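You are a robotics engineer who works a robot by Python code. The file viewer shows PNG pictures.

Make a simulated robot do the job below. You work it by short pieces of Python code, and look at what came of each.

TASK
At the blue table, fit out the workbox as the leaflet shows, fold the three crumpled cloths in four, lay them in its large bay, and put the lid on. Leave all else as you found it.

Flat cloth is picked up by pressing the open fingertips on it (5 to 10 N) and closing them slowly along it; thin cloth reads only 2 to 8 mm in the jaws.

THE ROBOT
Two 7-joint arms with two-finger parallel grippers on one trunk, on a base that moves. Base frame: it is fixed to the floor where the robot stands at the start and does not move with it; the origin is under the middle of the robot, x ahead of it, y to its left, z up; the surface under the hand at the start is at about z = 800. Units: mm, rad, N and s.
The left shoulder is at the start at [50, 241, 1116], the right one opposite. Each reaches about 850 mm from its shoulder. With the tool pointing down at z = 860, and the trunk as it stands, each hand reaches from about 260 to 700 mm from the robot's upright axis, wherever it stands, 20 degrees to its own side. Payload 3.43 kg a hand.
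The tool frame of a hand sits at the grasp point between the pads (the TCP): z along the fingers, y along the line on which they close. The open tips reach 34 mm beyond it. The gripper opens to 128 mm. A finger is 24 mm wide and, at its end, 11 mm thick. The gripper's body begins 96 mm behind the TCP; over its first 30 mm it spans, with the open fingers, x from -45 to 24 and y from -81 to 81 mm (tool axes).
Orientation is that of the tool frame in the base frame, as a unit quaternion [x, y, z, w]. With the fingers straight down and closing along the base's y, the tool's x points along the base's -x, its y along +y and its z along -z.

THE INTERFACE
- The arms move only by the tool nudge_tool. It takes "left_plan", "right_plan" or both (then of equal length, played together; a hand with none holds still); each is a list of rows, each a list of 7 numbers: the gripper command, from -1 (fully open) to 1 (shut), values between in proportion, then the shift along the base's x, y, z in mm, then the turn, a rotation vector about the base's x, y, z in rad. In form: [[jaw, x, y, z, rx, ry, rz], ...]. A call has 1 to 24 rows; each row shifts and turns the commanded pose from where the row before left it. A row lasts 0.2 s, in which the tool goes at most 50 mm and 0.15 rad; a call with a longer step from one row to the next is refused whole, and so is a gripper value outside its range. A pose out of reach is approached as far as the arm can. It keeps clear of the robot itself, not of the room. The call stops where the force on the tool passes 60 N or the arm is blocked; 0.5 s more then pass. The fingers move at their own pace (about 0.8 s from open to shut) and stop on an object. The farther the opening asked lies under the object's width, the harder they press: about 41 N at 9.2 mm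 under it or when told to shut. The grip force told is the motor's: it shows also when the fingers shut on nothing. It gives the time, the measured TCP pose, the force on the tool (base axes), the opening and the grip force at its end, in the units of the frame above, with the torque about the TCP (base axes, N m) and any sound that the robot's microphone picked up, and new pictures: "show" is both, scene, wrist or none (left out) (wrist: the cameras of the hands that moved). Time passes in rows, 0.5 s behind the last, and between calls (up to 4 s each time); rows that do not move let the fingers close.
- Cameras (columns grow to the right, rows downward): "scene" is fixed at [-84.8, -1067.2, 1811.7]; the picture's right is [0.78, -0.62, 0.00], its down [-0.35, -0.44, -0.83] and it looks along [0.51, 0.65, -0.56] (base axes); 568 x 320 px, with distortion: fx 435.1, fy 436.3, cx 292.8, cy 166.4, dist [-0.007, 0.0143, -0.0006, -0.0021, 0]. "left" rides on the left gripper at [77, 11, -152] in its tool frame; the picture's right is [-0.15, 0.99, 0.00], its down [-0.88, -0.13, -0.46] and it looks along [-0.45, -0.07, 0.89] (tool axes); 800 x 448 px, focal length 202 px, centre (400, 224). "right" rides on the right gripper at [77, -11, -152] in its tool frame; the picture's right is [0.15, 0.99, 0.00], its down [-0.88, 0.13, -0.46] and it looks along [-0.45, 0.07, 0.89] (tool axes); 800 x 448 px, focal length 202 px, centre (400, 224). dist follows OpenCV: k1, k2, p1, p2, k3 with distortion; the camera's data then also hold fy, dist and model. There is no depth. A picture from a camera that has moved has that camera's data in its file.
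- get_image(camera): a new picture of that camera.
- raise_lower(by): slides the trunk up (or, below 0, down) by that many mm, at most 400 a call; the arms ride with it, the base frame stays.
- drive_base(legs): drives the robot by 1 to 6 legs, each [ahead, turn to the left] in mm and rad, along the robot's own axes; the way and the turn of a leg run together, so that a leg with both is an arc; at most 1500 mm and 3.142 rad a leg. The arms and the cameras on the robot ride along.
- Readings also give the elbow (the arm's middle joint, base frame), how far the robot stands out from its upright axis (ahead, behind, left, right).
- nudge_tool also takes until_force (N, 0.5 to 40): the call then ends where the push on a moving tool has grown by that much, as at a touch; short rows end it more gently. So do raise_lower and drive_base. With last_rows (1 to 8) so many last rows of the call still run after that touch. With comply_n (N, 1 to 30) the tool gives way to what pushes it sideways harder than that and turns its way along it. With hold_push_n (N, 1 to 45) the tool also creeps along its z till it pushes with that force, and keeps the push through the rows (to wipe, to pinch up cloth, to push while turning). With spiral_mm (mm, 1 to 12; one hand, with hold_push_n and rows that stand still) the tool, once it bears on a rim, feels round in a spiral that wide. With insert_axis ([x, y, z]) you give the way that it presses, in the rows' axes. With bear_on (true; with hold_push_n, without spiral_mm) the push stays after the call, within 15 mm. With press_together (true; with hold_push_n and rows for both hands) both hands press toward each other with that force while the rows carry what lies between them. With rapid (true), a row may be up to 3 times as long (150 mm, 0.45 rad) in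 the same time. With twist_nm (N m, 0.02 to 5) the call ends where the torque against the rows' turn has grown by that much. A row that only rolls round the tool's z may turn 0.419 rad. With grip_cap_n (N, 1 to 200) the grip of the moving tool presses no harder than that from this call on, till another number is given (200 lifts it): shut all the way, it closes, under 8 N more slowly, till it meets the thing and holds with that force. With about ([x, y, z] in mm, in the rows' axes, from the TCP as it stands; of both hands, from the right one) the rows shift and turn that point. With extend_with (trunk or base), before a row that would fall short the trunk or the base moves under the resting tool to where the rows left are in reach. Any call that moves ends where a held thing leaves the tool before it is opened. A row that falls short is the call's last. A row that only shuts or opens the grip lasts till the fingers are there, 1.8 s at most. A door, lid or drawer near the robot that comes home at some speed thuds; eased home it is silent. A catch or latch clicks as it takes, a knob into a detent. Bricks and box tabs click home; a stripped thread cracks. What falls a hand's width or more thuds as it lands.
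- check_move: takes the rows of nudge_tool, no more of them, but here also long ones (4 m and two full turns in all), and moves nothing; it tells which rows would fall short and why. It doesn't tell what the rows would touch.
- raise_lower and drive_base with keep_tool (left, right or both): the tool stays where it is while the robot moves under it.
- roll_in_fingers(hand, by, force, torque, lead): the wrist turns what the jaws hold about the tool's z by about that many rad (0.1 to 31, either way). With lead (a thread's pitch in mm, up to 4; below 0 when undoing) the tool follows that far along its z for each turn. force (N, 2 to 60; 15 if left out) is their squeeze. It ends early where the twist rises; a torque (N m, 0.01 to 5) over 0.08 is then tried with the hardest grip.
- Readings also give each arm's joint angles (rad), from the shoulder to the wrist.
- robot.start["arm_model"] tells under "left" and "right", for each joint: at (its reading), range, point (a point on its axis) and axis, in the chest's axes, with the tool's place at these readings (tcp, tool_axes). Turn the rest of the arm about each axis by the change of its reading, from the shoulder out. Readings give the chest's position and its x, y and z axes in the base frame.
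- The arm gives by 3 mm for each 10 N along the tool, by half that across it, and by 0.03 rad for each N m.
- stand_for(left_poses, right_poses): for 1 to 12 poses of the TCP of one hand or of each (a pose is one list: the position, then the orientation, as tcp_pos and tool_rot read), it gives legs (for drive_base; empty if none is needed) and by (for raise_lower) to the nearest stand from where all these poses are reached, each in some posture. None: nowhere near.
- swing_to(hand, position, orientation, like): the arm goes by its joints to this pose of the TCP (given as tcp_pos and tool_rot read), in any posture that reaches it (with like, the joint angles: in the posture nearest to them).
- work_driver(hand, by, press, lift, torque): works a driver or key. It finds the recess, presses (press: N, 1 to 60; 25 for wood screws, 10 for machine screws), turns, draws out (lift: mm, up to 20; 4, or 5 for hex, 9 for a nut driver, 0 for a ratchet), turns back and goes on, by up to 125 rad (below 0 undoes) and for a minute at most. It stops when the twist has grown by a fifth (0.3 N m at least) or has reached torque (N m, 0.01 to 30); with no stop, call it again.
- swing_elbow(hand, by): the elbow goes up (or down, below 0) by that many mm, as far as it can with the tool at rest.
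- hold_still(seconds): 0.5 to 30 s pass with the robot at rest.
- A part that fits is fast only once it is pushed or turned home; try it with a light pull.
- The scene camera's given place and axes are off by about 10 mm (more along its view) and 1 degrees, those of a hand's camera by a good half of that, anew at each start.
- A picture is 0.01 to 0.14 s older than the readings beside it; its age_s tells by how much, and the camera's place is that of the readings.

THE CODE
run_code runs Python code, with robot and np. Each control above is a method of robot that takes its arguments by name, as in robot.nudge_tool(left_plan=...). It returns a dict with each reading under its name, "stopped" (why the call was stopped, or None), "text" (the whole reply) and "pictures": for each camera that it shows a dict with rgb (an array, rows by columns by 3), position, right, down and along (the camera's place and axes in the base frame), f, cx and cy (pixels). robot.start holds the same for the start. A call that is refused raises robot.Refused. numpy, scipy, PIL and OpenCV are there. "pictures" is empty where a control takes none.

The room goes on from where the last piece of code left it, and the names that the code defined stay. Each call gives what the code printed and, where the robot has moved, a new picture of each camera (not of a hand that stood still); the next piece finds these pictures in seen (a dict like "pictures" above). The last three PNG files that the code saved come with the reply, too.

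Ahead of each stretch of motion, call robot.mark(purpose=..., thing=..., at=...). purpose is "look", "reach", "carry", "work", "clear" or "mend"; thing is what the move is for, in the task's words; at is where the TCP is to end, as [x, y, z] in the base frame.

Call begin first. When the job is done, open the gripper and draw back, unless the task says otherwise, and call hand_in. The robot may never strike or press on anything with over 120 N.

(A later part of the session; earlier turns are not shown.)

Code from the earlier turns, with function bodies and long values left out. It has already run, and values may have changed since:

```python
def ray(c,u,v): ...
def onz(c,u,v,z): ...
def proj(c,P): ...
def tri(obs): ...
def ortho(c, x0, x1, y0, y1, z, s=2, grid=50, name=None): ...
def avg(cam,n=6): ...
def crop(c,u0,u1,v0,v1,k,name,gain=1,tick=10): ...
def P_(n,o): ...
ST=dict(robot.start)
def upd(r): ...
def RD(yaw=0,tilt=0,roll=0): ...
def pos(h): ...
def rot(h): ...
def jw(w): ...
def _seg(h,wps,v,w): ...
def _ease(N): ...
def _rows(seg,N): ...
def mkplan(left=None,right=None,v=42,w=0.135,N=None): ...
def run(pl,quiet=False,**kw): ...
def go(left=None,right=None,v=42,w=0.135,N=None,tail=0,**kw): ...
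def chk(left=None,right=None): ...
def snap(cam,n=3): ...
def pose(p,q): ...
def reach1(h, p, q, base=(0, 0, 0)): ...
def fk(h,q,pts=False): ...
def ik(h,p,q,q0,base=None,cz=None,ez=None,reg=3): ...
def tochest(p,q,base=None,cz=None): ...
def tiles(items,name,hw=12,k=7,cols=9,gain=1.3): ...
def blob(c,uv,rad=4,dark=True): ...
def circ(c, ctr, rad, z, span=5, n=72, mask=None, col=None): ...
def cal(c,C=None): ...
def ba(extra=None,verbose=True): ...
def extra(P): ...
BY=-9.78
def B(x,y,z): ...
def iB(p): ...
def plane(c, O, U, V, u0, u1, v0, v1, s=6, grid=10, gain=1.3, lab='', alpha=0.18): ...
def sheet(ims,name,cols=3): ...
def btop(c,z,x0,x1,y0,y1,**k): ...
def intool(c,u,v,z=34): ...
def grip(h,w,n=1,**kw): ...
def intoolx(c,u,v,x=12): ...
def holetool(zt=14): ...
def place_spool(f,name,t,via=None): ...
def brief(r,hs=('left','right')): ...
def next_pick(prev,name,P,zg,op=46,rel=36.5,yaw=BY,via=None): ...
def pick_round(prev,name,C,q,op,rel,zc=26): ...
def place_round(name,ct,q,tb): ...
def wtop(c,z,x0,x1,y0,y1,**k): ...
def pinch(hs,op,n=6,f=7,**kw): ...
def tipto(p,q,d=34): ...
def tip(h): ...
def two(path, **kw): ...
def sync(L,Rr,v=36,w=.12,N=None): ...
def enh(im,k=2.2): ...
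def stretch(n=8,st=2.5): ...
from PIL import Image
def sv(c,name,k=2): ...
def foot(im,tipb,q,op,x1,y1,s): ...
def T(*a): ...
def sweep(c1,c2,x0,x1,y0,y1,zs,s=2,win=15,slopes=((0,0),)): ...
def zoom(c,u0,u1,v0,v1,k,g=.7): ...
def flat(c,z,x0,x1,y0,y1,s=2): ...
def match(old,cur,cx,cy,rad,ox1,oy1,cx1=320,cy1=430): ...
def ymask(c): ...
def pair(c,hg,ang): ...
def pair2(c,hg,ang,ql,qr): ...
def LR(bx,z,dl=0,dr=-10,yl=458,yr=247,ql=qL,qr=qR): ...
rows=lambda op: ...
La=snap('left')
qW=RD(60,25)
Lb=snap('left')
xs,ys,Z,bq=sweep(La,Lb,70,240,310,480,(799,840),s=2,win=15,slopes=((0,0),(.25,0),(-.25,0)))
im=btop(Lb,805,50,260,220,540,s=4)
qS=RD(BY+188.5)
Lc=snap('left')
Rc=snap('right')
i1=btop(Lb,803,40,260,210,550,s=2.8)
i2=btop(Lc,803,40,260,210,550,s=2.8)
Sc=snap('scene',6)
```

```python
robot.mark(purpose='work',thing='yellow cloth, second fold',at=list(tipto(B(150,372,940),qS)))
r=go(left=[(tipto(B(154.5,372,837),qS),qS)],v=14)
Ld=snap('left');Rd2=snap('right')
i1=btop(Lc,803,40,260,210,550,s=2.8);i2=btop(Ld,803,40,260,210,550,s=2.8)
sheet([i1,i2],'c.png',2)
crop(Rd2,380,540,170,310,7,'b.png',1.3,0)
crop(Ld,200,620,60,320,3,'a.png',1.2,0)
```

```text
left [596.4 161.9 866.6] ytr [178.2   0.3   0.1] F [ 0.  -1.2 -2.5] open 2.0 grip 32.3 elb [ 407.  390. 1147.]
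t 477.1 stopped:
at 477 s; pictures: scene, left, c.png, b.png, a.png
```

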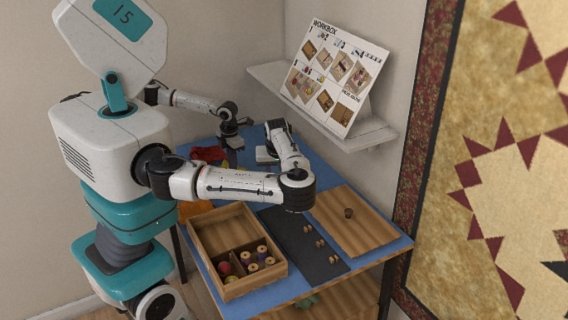

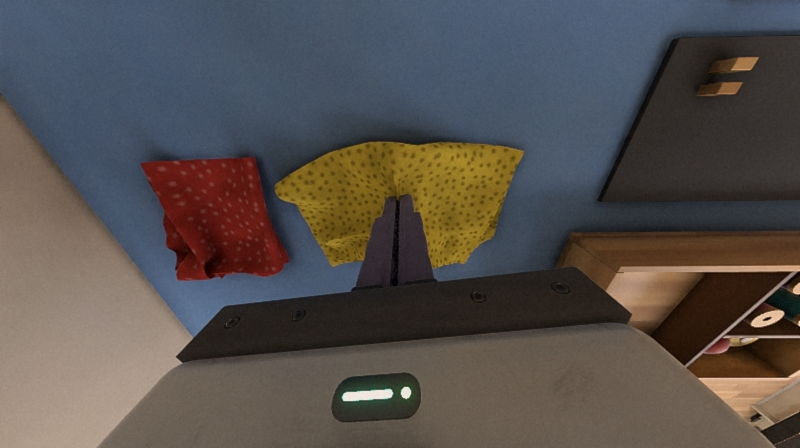

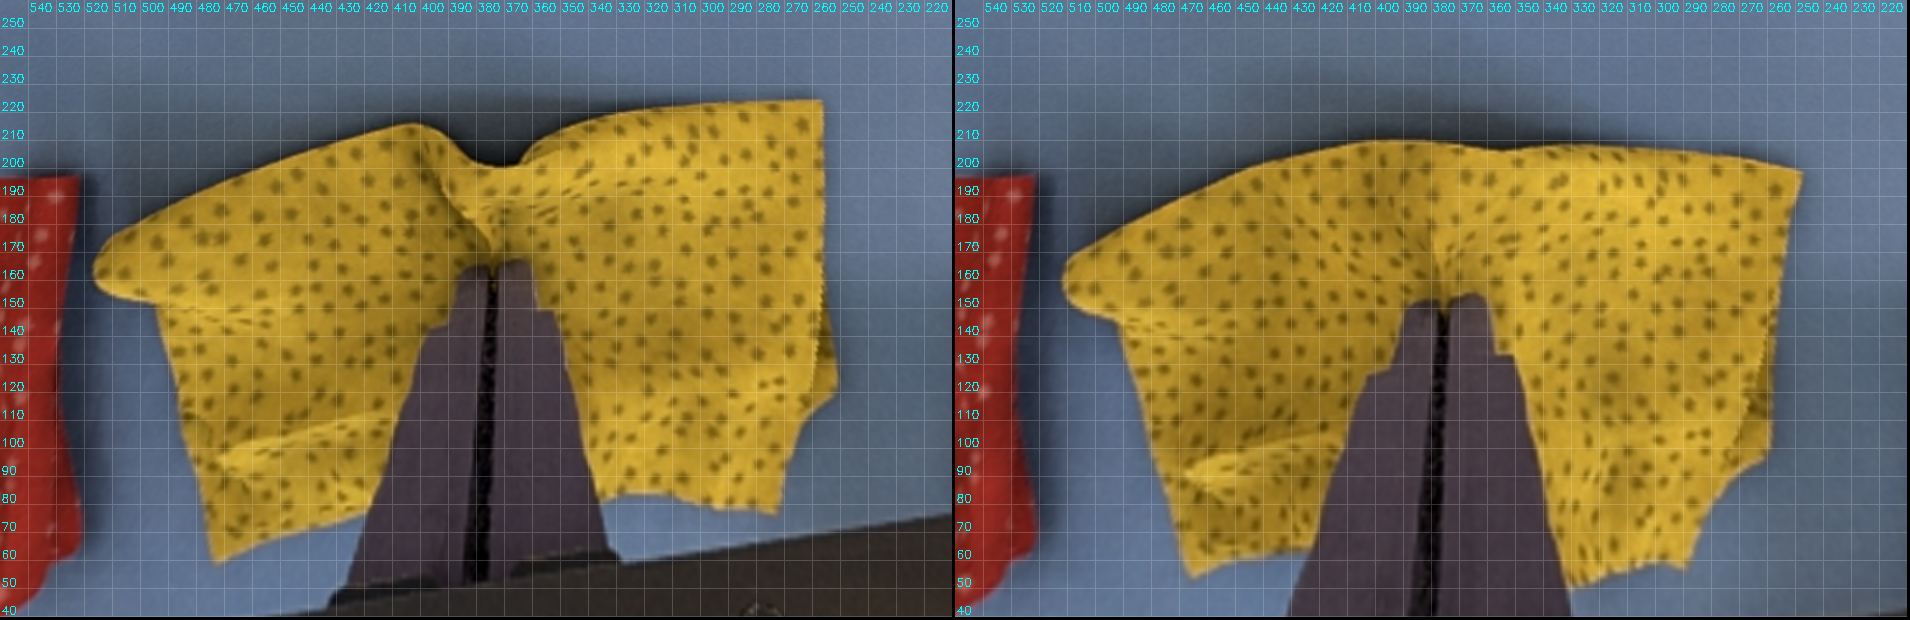

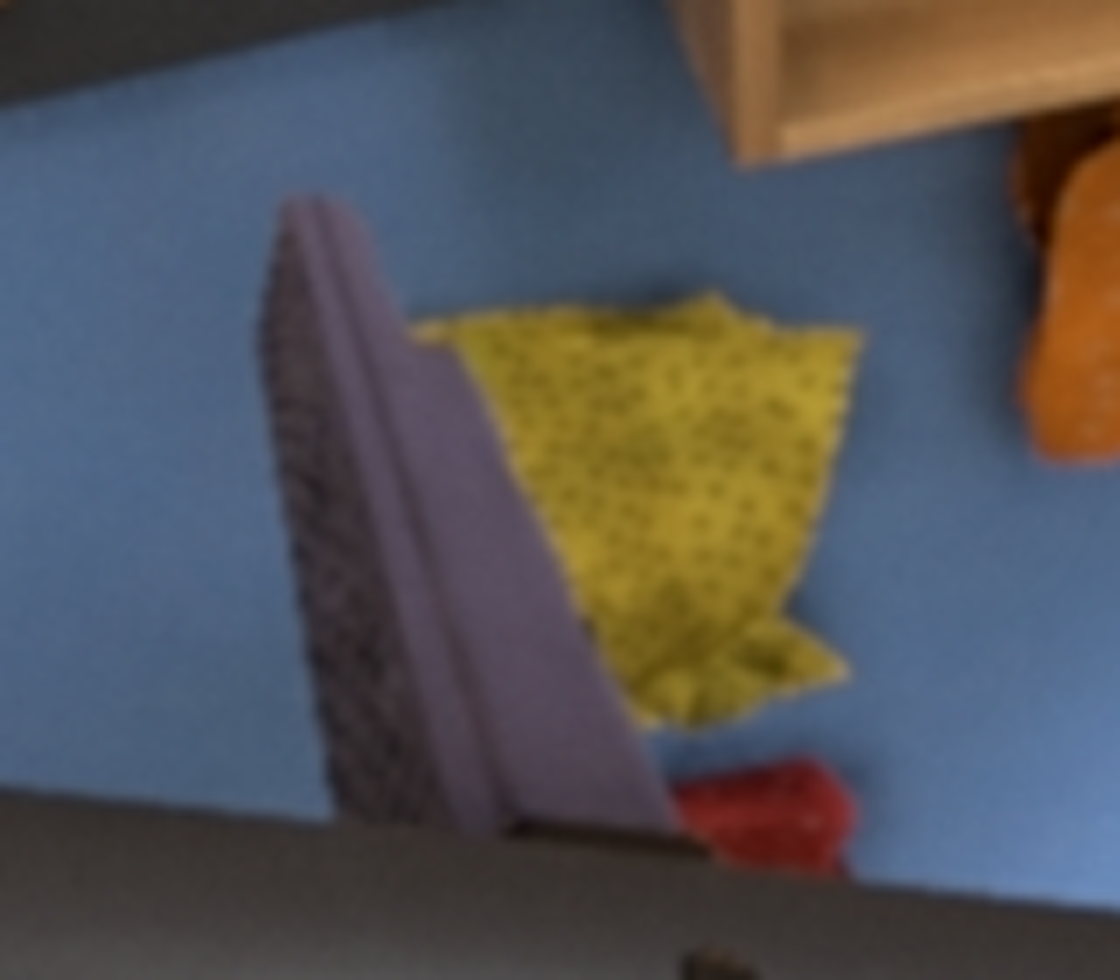

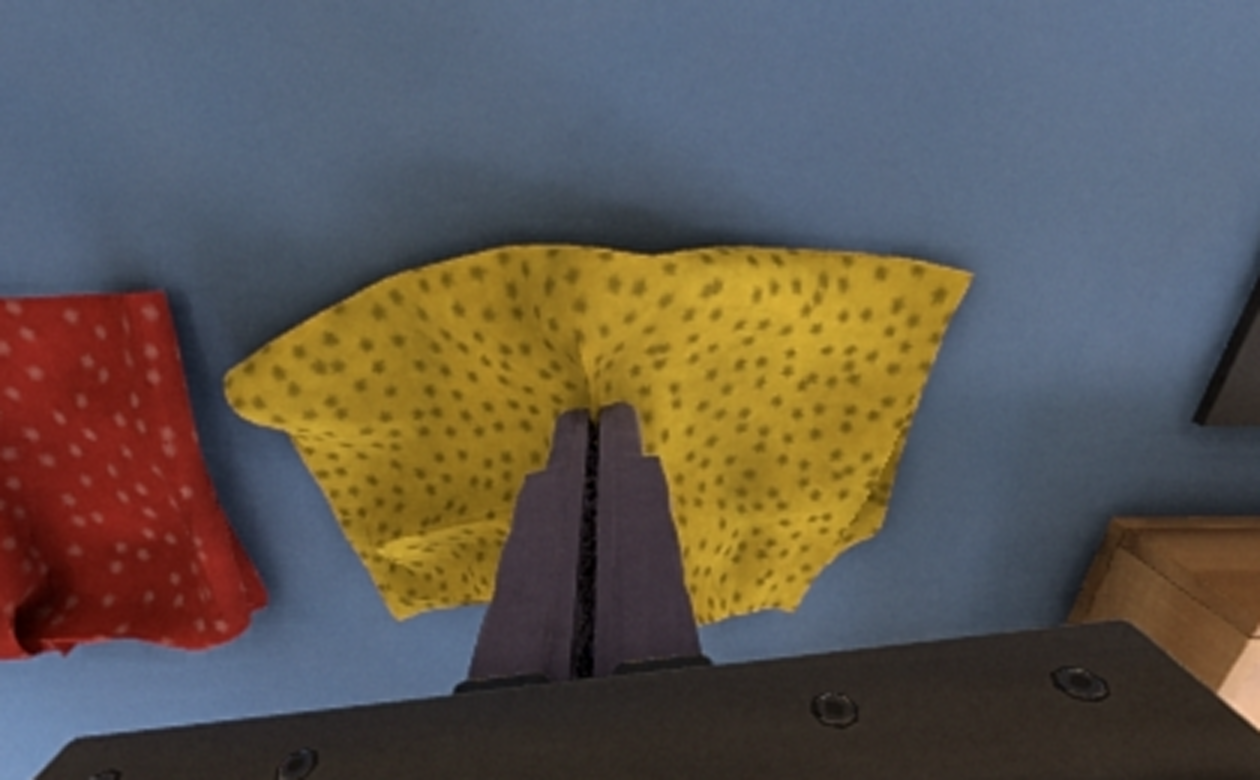

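```python
r=go(left=[(tipto(B(154.5,372,876),qS),qS)],v=16)
Le=snap('left');Re=snap('right')
i1=btop(Ld,803,20,260,210,550,s=2.8);i2=btop(Le,803,20,260,210,550,s=2.8)
sheet([i1,i2],'c.png',2)
crop(Re,380,540,170,310,7,'b.png',1.3,0)
crop(Le,200,620,60,320,3,'a.png',1.2,0)
```

```text
left [596.8 160.8 910. ] ytr [178.9   0.   -0.3] F [ 0.6  1.  -2.7] open 2.0 grip 31.6 elb [ 410.  394. 1167.]
t 478.3 stopped:
at 478 s; pictures: scene, left, c.png, b.png, a.png
```

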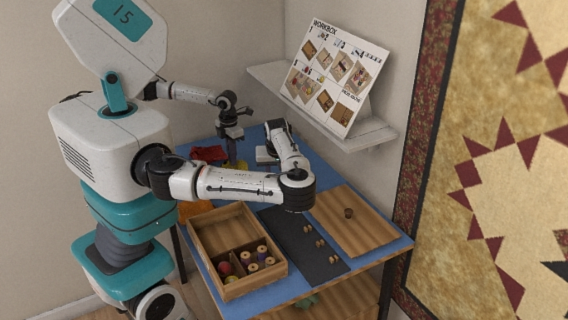

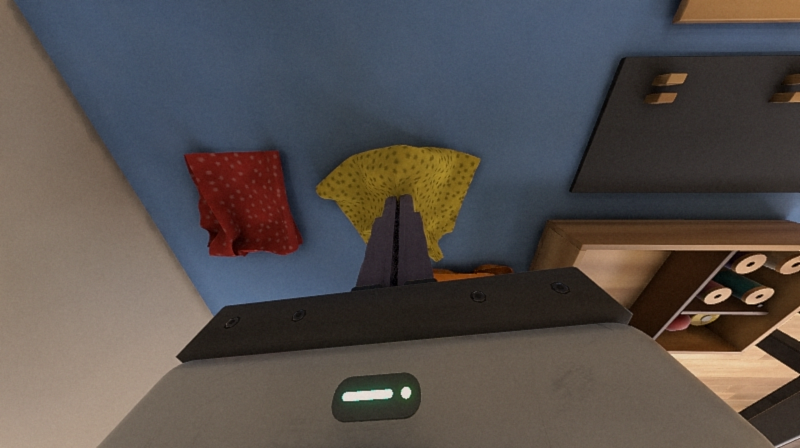

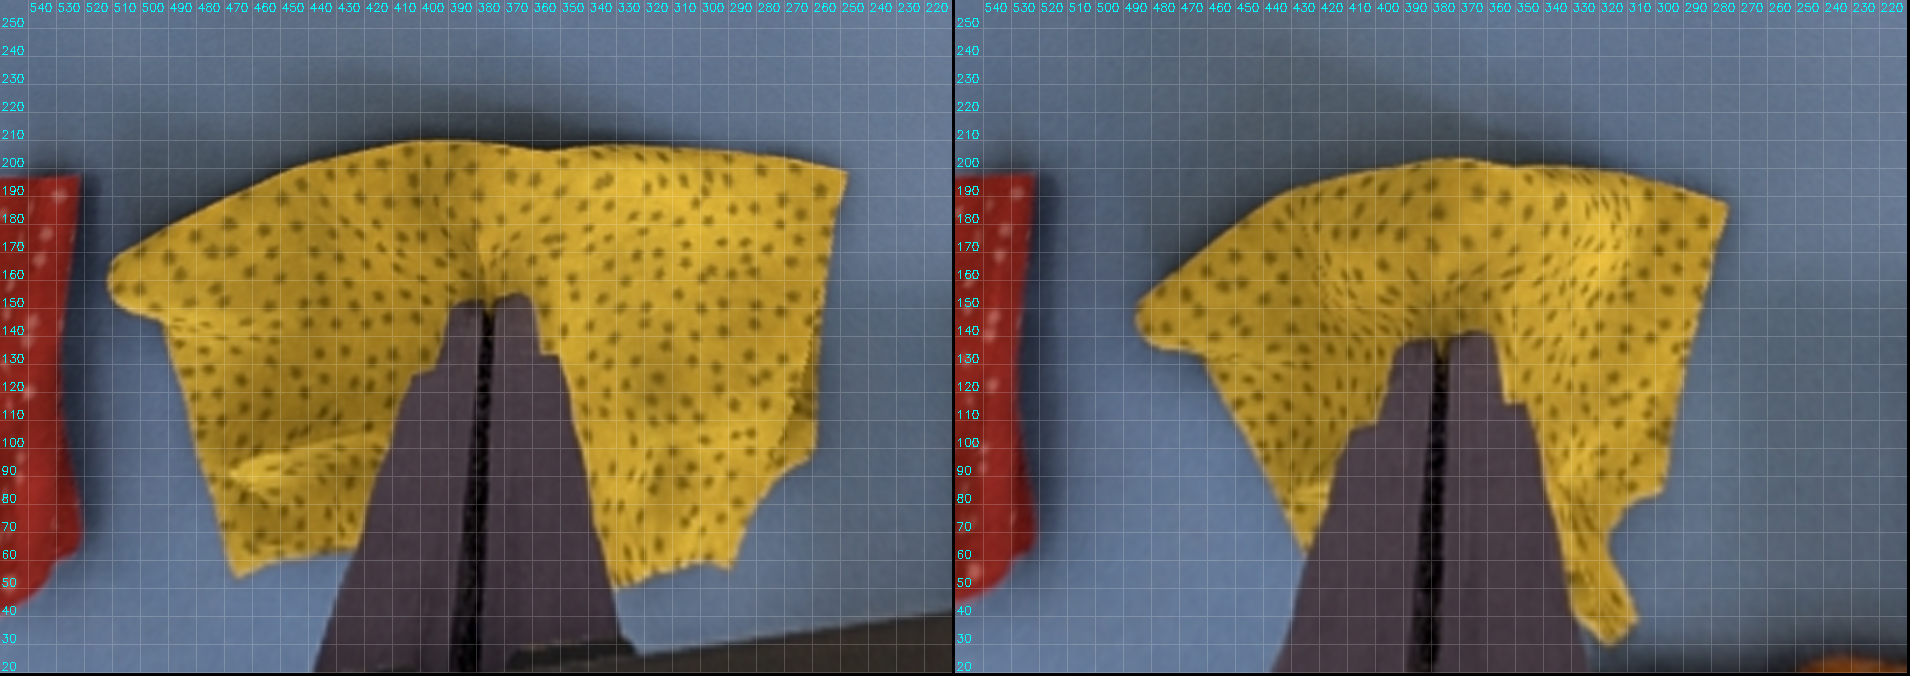

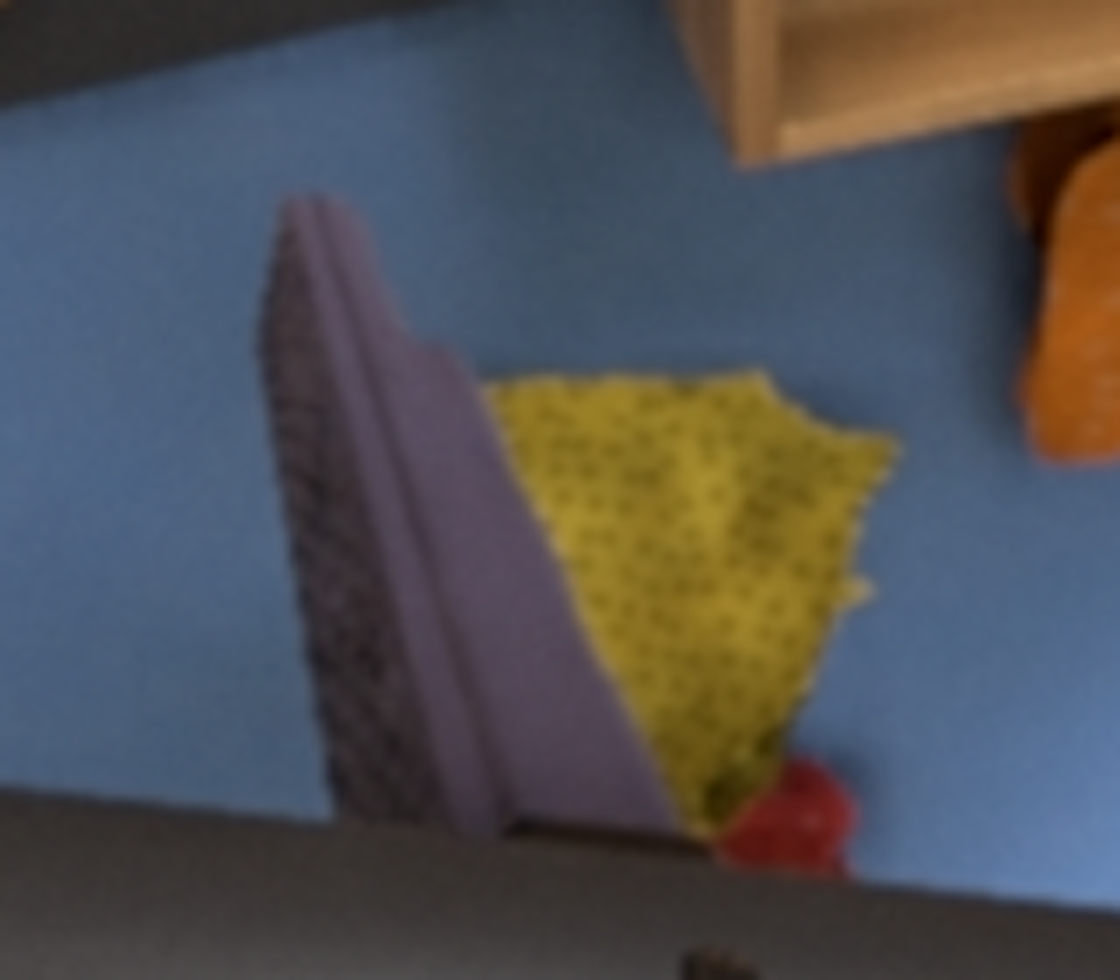

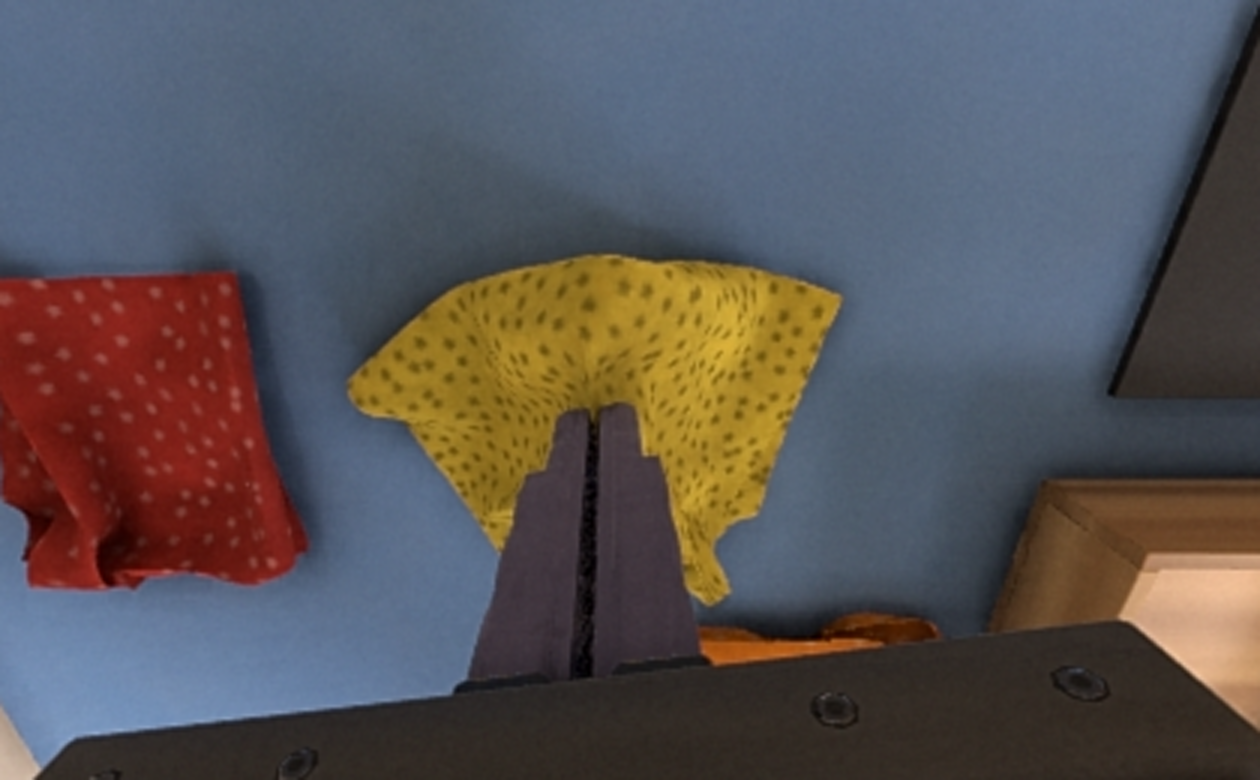

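```python
a=np.radians(8.5);dS=np.array([-np.sin(a),np.cos(a)])
s0=np.array([166.,292.])
r=go(left=[(tipto(B(154.5,372,932),qS),qS),(tipto(B(157,352,950),qS),qS),(tipto(B(*s0,948),qS),qS)],v=24)
Lf=snap('left');Rf=snap('right')
crop(Rf,360,560,140,310,6,'b.png',1.3,0)
crop(Lf,260,560,100,320,4,'a.png',1.2,0)
```

```text
left [595.3  79.5 981.3] ytr [178.9  -0.1   0.3] F [ 0.6  1.3 -1.1] open 2.0 grip 31.8 elb [ 436.  335. 1200.]
t 480.3 stopped:
at 481 s; pictures: scene, left, b.png, a.png
```

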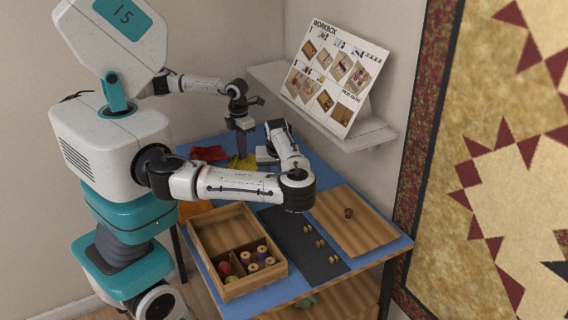

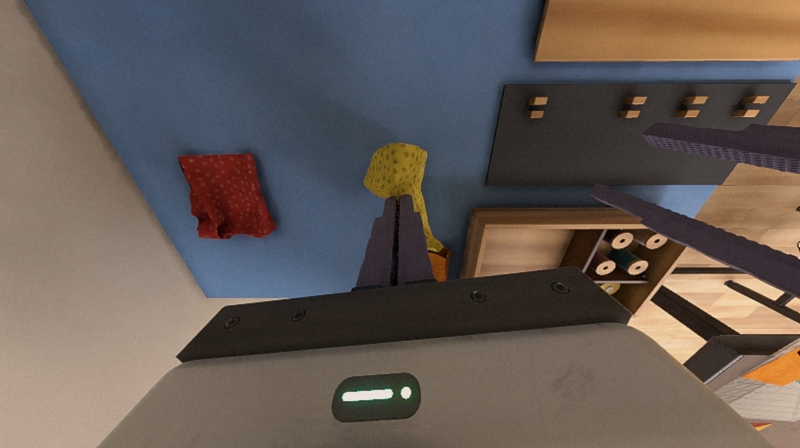

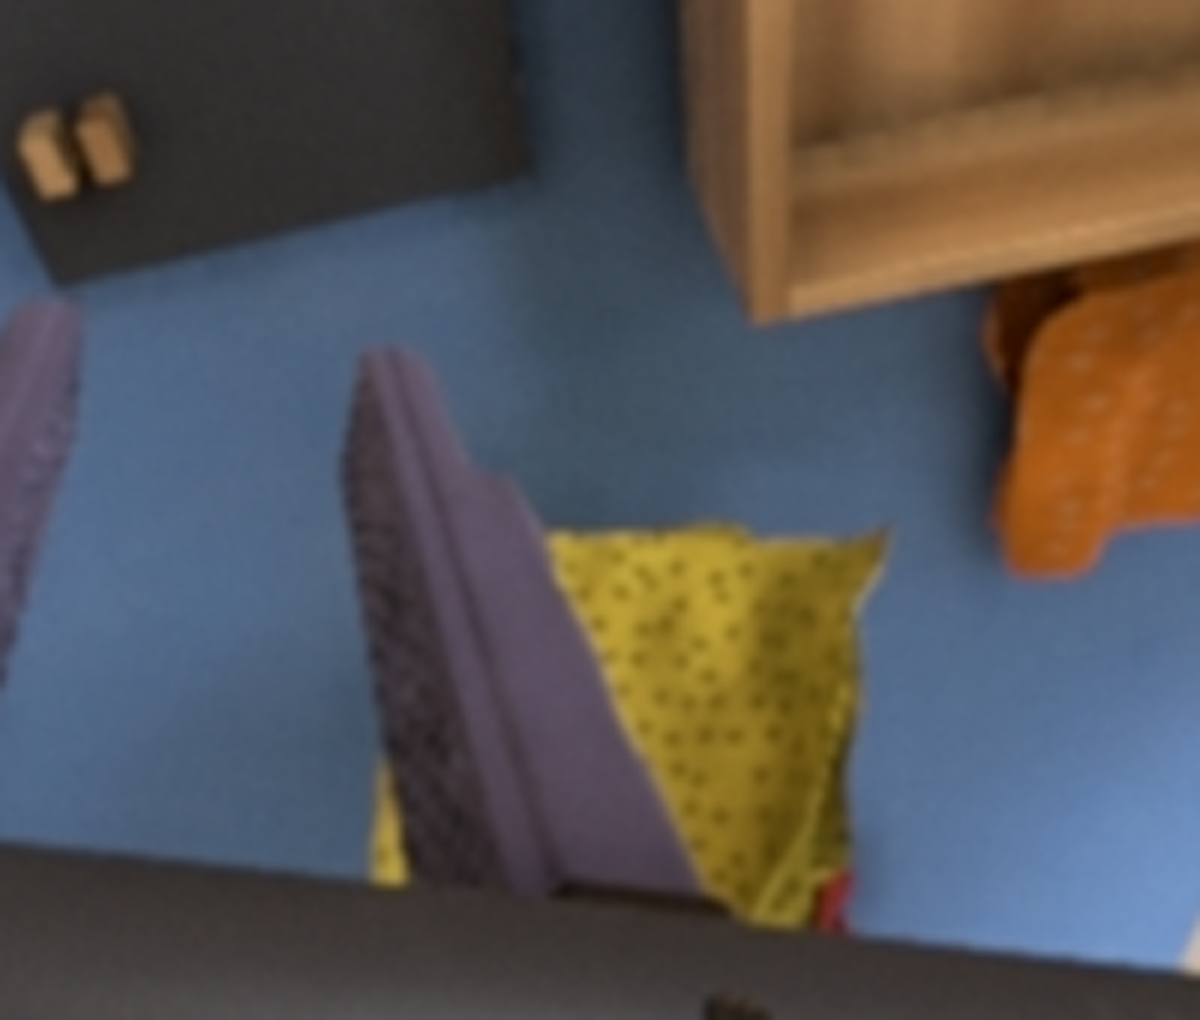

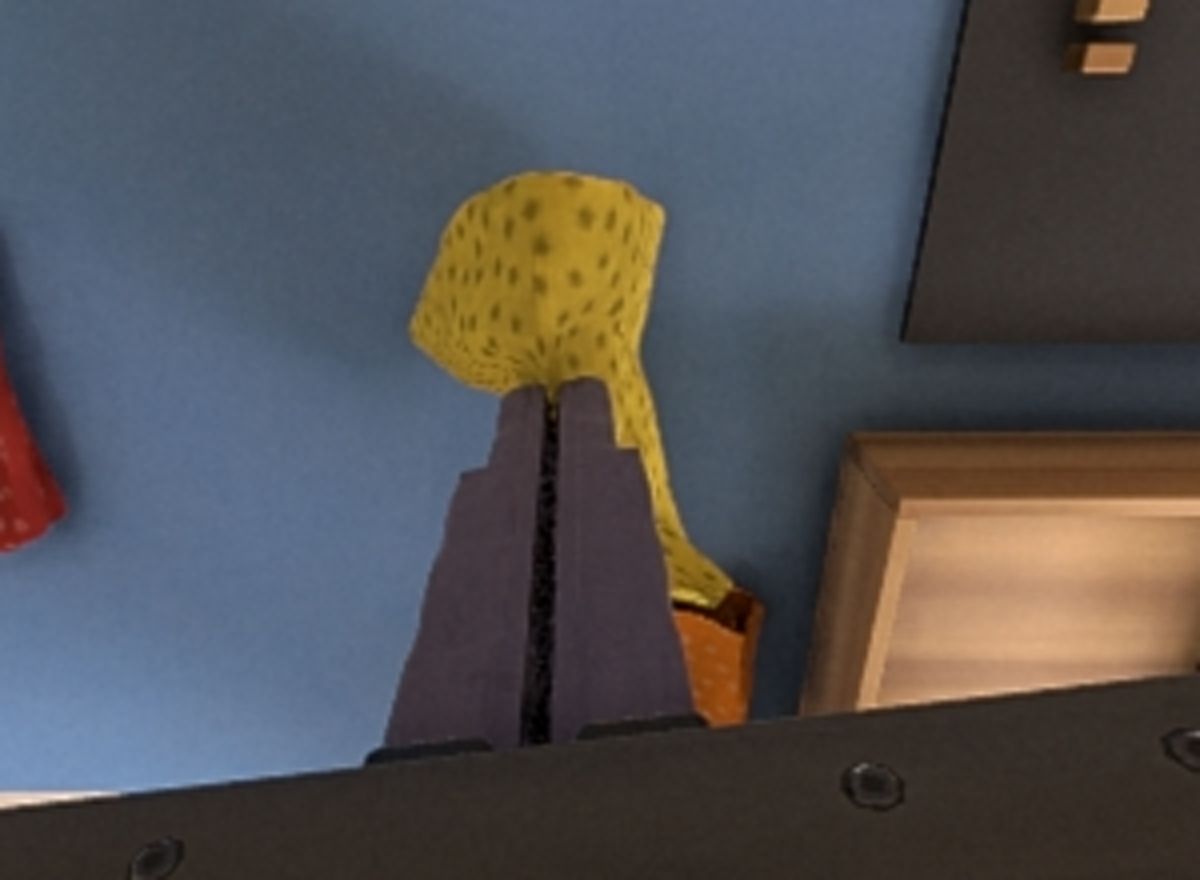

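```python
path=[(8,938),(32,917),(80,882),(130,846),(172,817)]
r=go(left=[(tipto(B(*(s0+dS*s),z),qS),qS) for s,z in path],v=22)
Lg=snap('left');Rg=snap('right')
i1=btop(Lg,804,20,260,260,560,s=3);i2=btop(Rg,804,20,260,260,560,s=3)
sheet([i1,i2],'c.png',2)
crop(Lg,280,620,100,320,4,'a.png',1.2,0)
```

```text
left [599.6 252.1 851. ] ytr [178.7   0.1  -0.3] F [ 0.8  0.4 -0.7] open 2.0 grip 32.2 elb [ 374.  441. 1145.]
t 483.7 stopped:
at 484 s; pictures: scene, left, c.png, a.png
```

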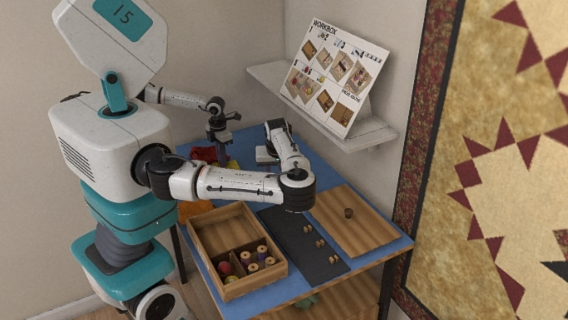

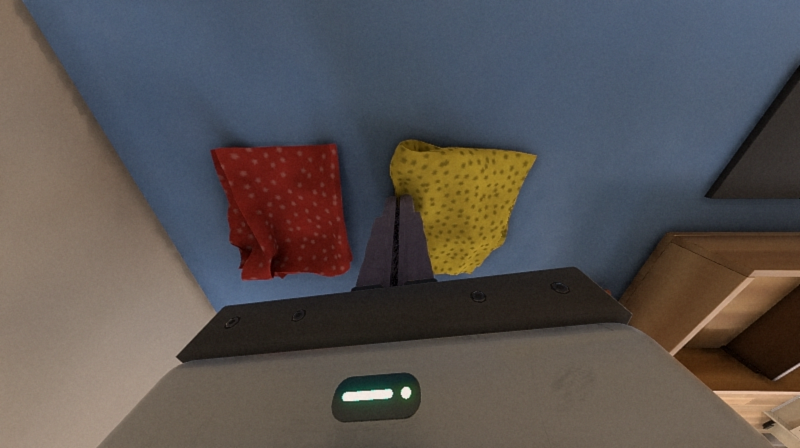

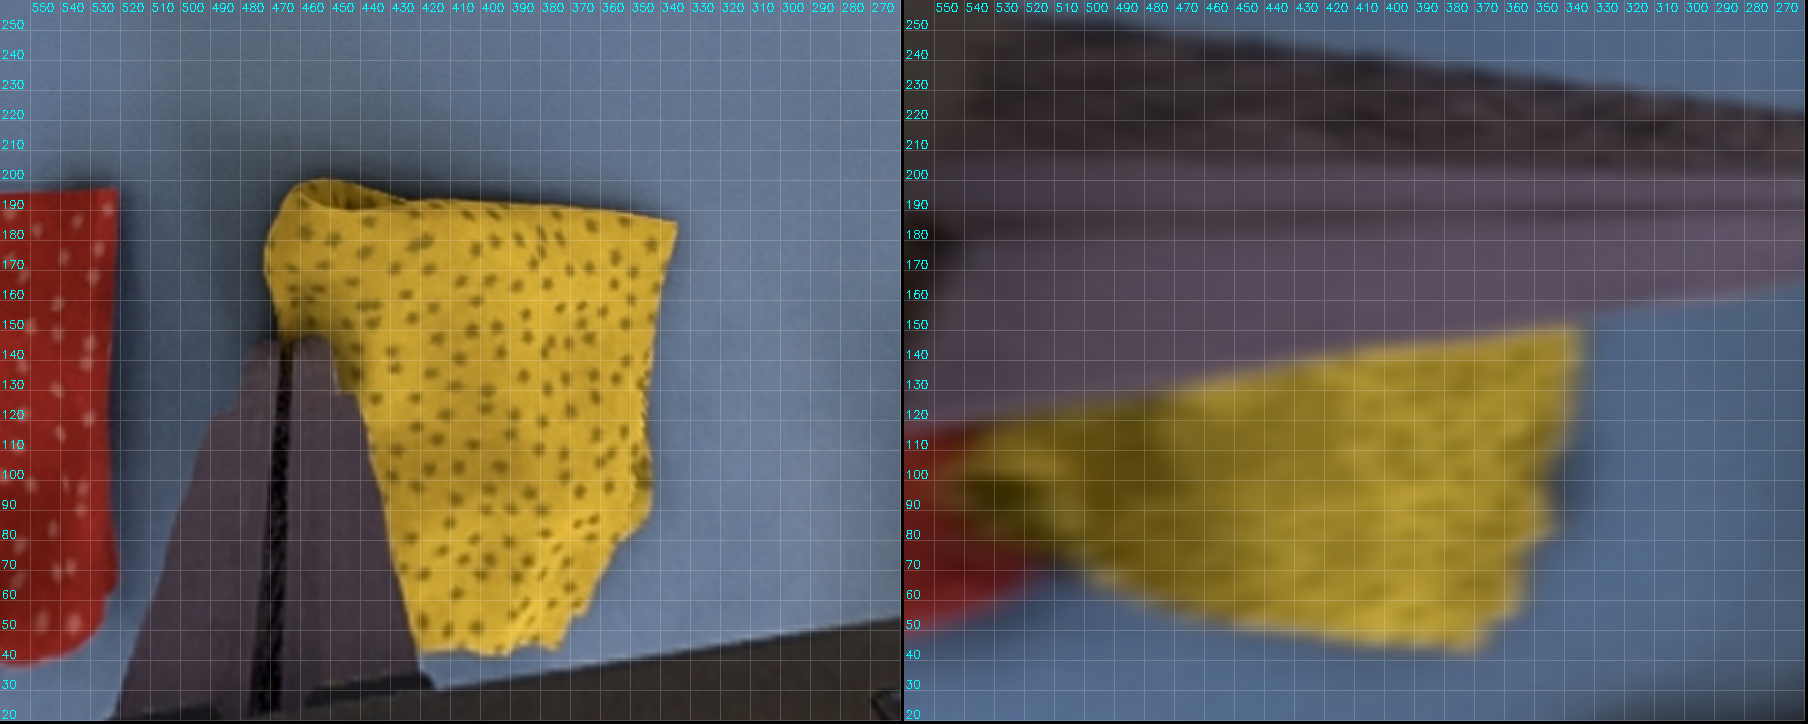

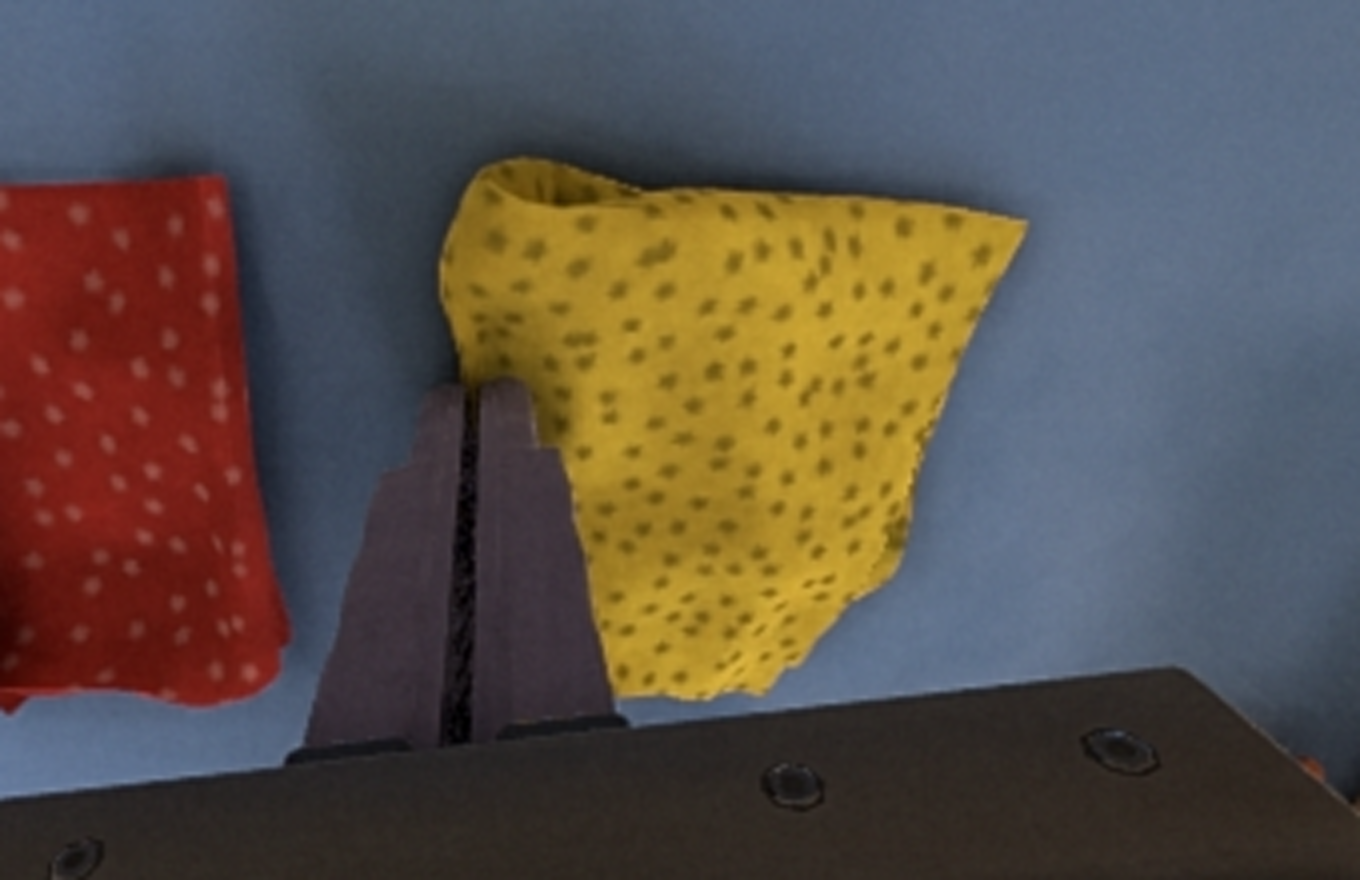

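```python
Rg=snap('right',8);Lg=snap('left',6)
crop(Rg,440,520,215,295,12,'b.png',1.4,0)
xs,ys,Z,bq=sweep(Lg,Rg,40,170,335,440,(799,850),s=1.5,win=24,slopes=((0,0),(0,.25),(0,-.25),(.25,0),(-.25,0)))
print('   ',' '.join('%3d'%y for y in range(430,335,-10)))
for x in range(160,45,-10):
    i=np.argmin(abs(xs-x))
    print('%3d'%x,' '.join(('%3d'%(Z[i,np.argmin(abs(ys-y))]-800) if bq[i,np.argmin(abs(ys-y))]>.55 else '  .') for y in range(430,335,-10)))
crop(Lg,420,545,195,290,10,'a.png',1.3,0)
```

```text
430 420 410 400 390 380 370 360 350 340
160   .   .   .   .   .   .   .   .   .   .
150   .   .   .   .   .   .   .   .   .   0
140   .   .   .   .   .   .   .   .   .   0
130   .   .   .   .   .   .   .   .   .  -1
120   .   .   .   .   .   .  14   .   .   0
110  21   .   .   .   .  16  14   .   .   .
100  45   .   .   .   .   .   .   .   .   .
 90  45   .   .   .   .   .   .   .   .   4
 80  44   .   .   .   .   .   .   .   2   1
 70   .   .   .   .   .   .   .   .   .   1
 60   .   .   .  11   .   .   .   .   0  20
 50   .   .   .  10   5   2   1   0   0  -1
at 484 s; pictures: b.png, a.png
```

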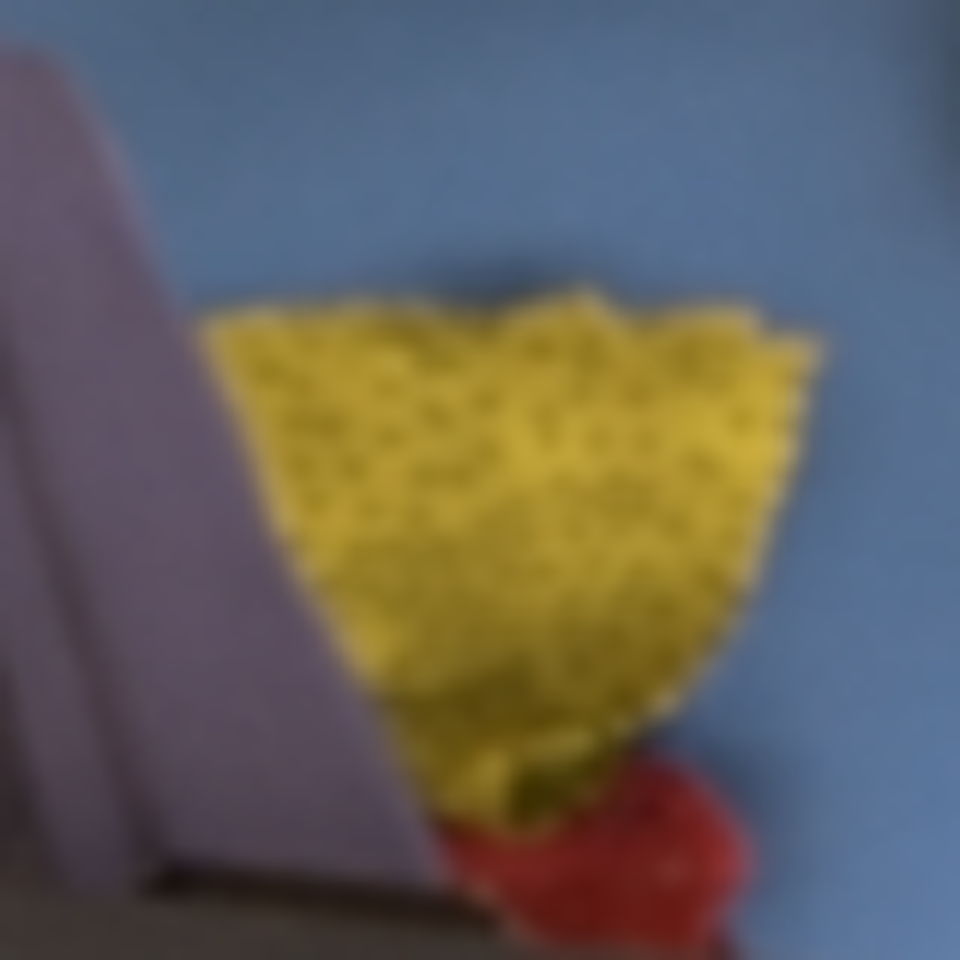

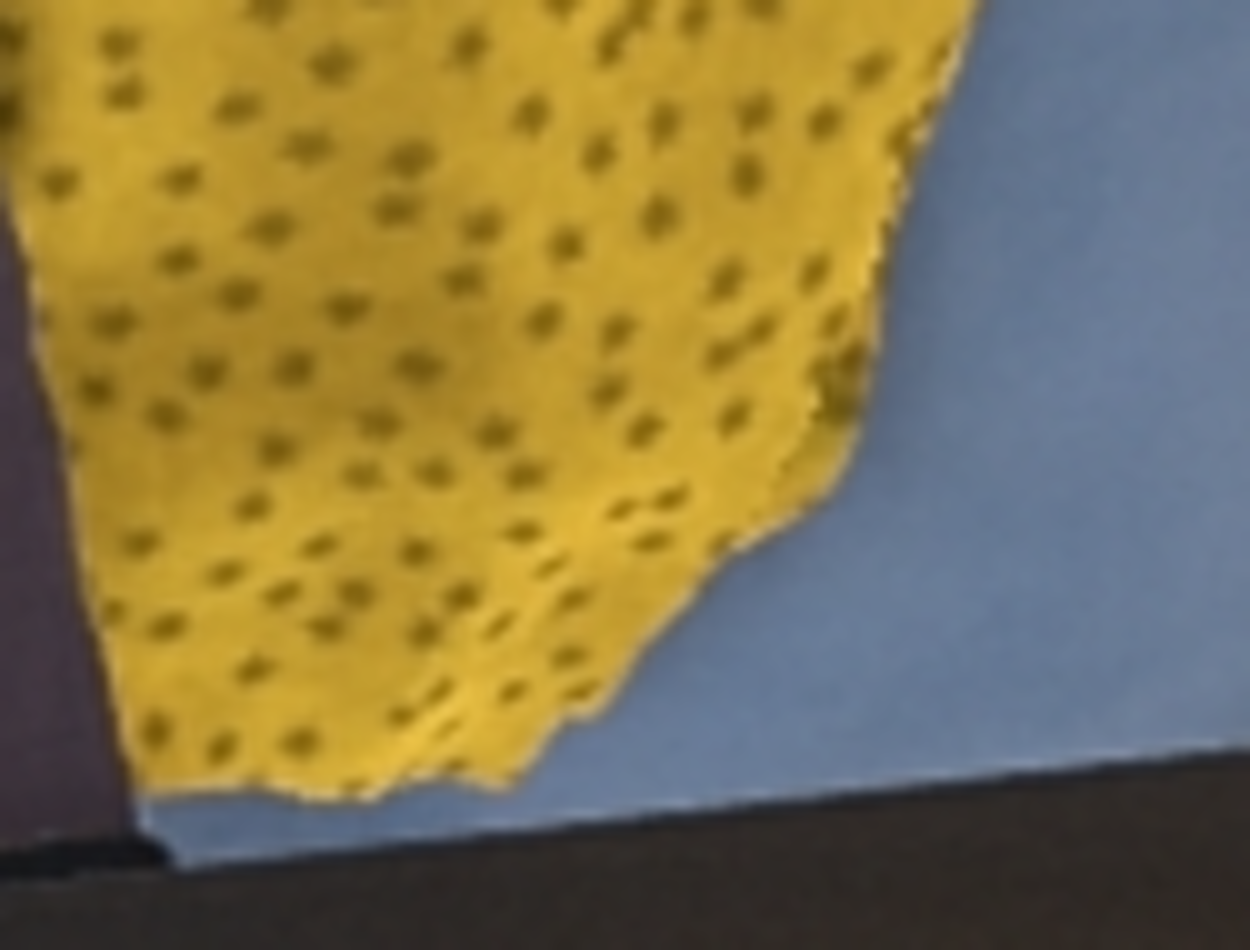

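```python
robot.mark(purpose='clear',thing='yellow cloth',at=list(tipto(B(135,480,880),qS)))
p1=s0+dS*180
qR=RD(BY+90)
Lw1=[(tipto(B(*p1,818),qS),qS,32)]
Lw2=[(tipto(B(*p1,865),qS),qS,36),(tipto(B(120,505,900),RD(BY+150)),RD(BY+150),50),(tipto(B(85,570,890),qR),qR,60)]
Rw=[(tipto(B(235,-40,960),qW),qW,60)]
print(robot.check_move(**mkplan(left=Lw1+Lw2,right=Rw,v=120,w=.5))['text'])
r=go(left=Lw1,N=3,quiet=True)
r=go(left=Lw2[:2],right=Rw,v=34)
Lh=snap('left');Rh=snap('right')
i1=btop(Lh,804,10,240,300,680,s=3.5)
Image.fromarray(i1).save('c.png')
sv(Lh,'a.png',2)
```

```text
every row is in reach
left [585.9 298.3 933.6] ytr [140.1   0.   -0.4] F [-0.1  1.5 -0.9] open 50.2 grip 0.0 elb [ 346.   478.9 1188. ]
right [ 599.7 -271.1  990.6] ytr [60.3 25.  -0.2] F [-0.5  1.2  1.3] open 60.1 grip 0.0 elb [ 298.  -523.1 1213. ]
t 487.2 stopped:
at 487 s; pictures: scene, right, left, c.png, a.png
```

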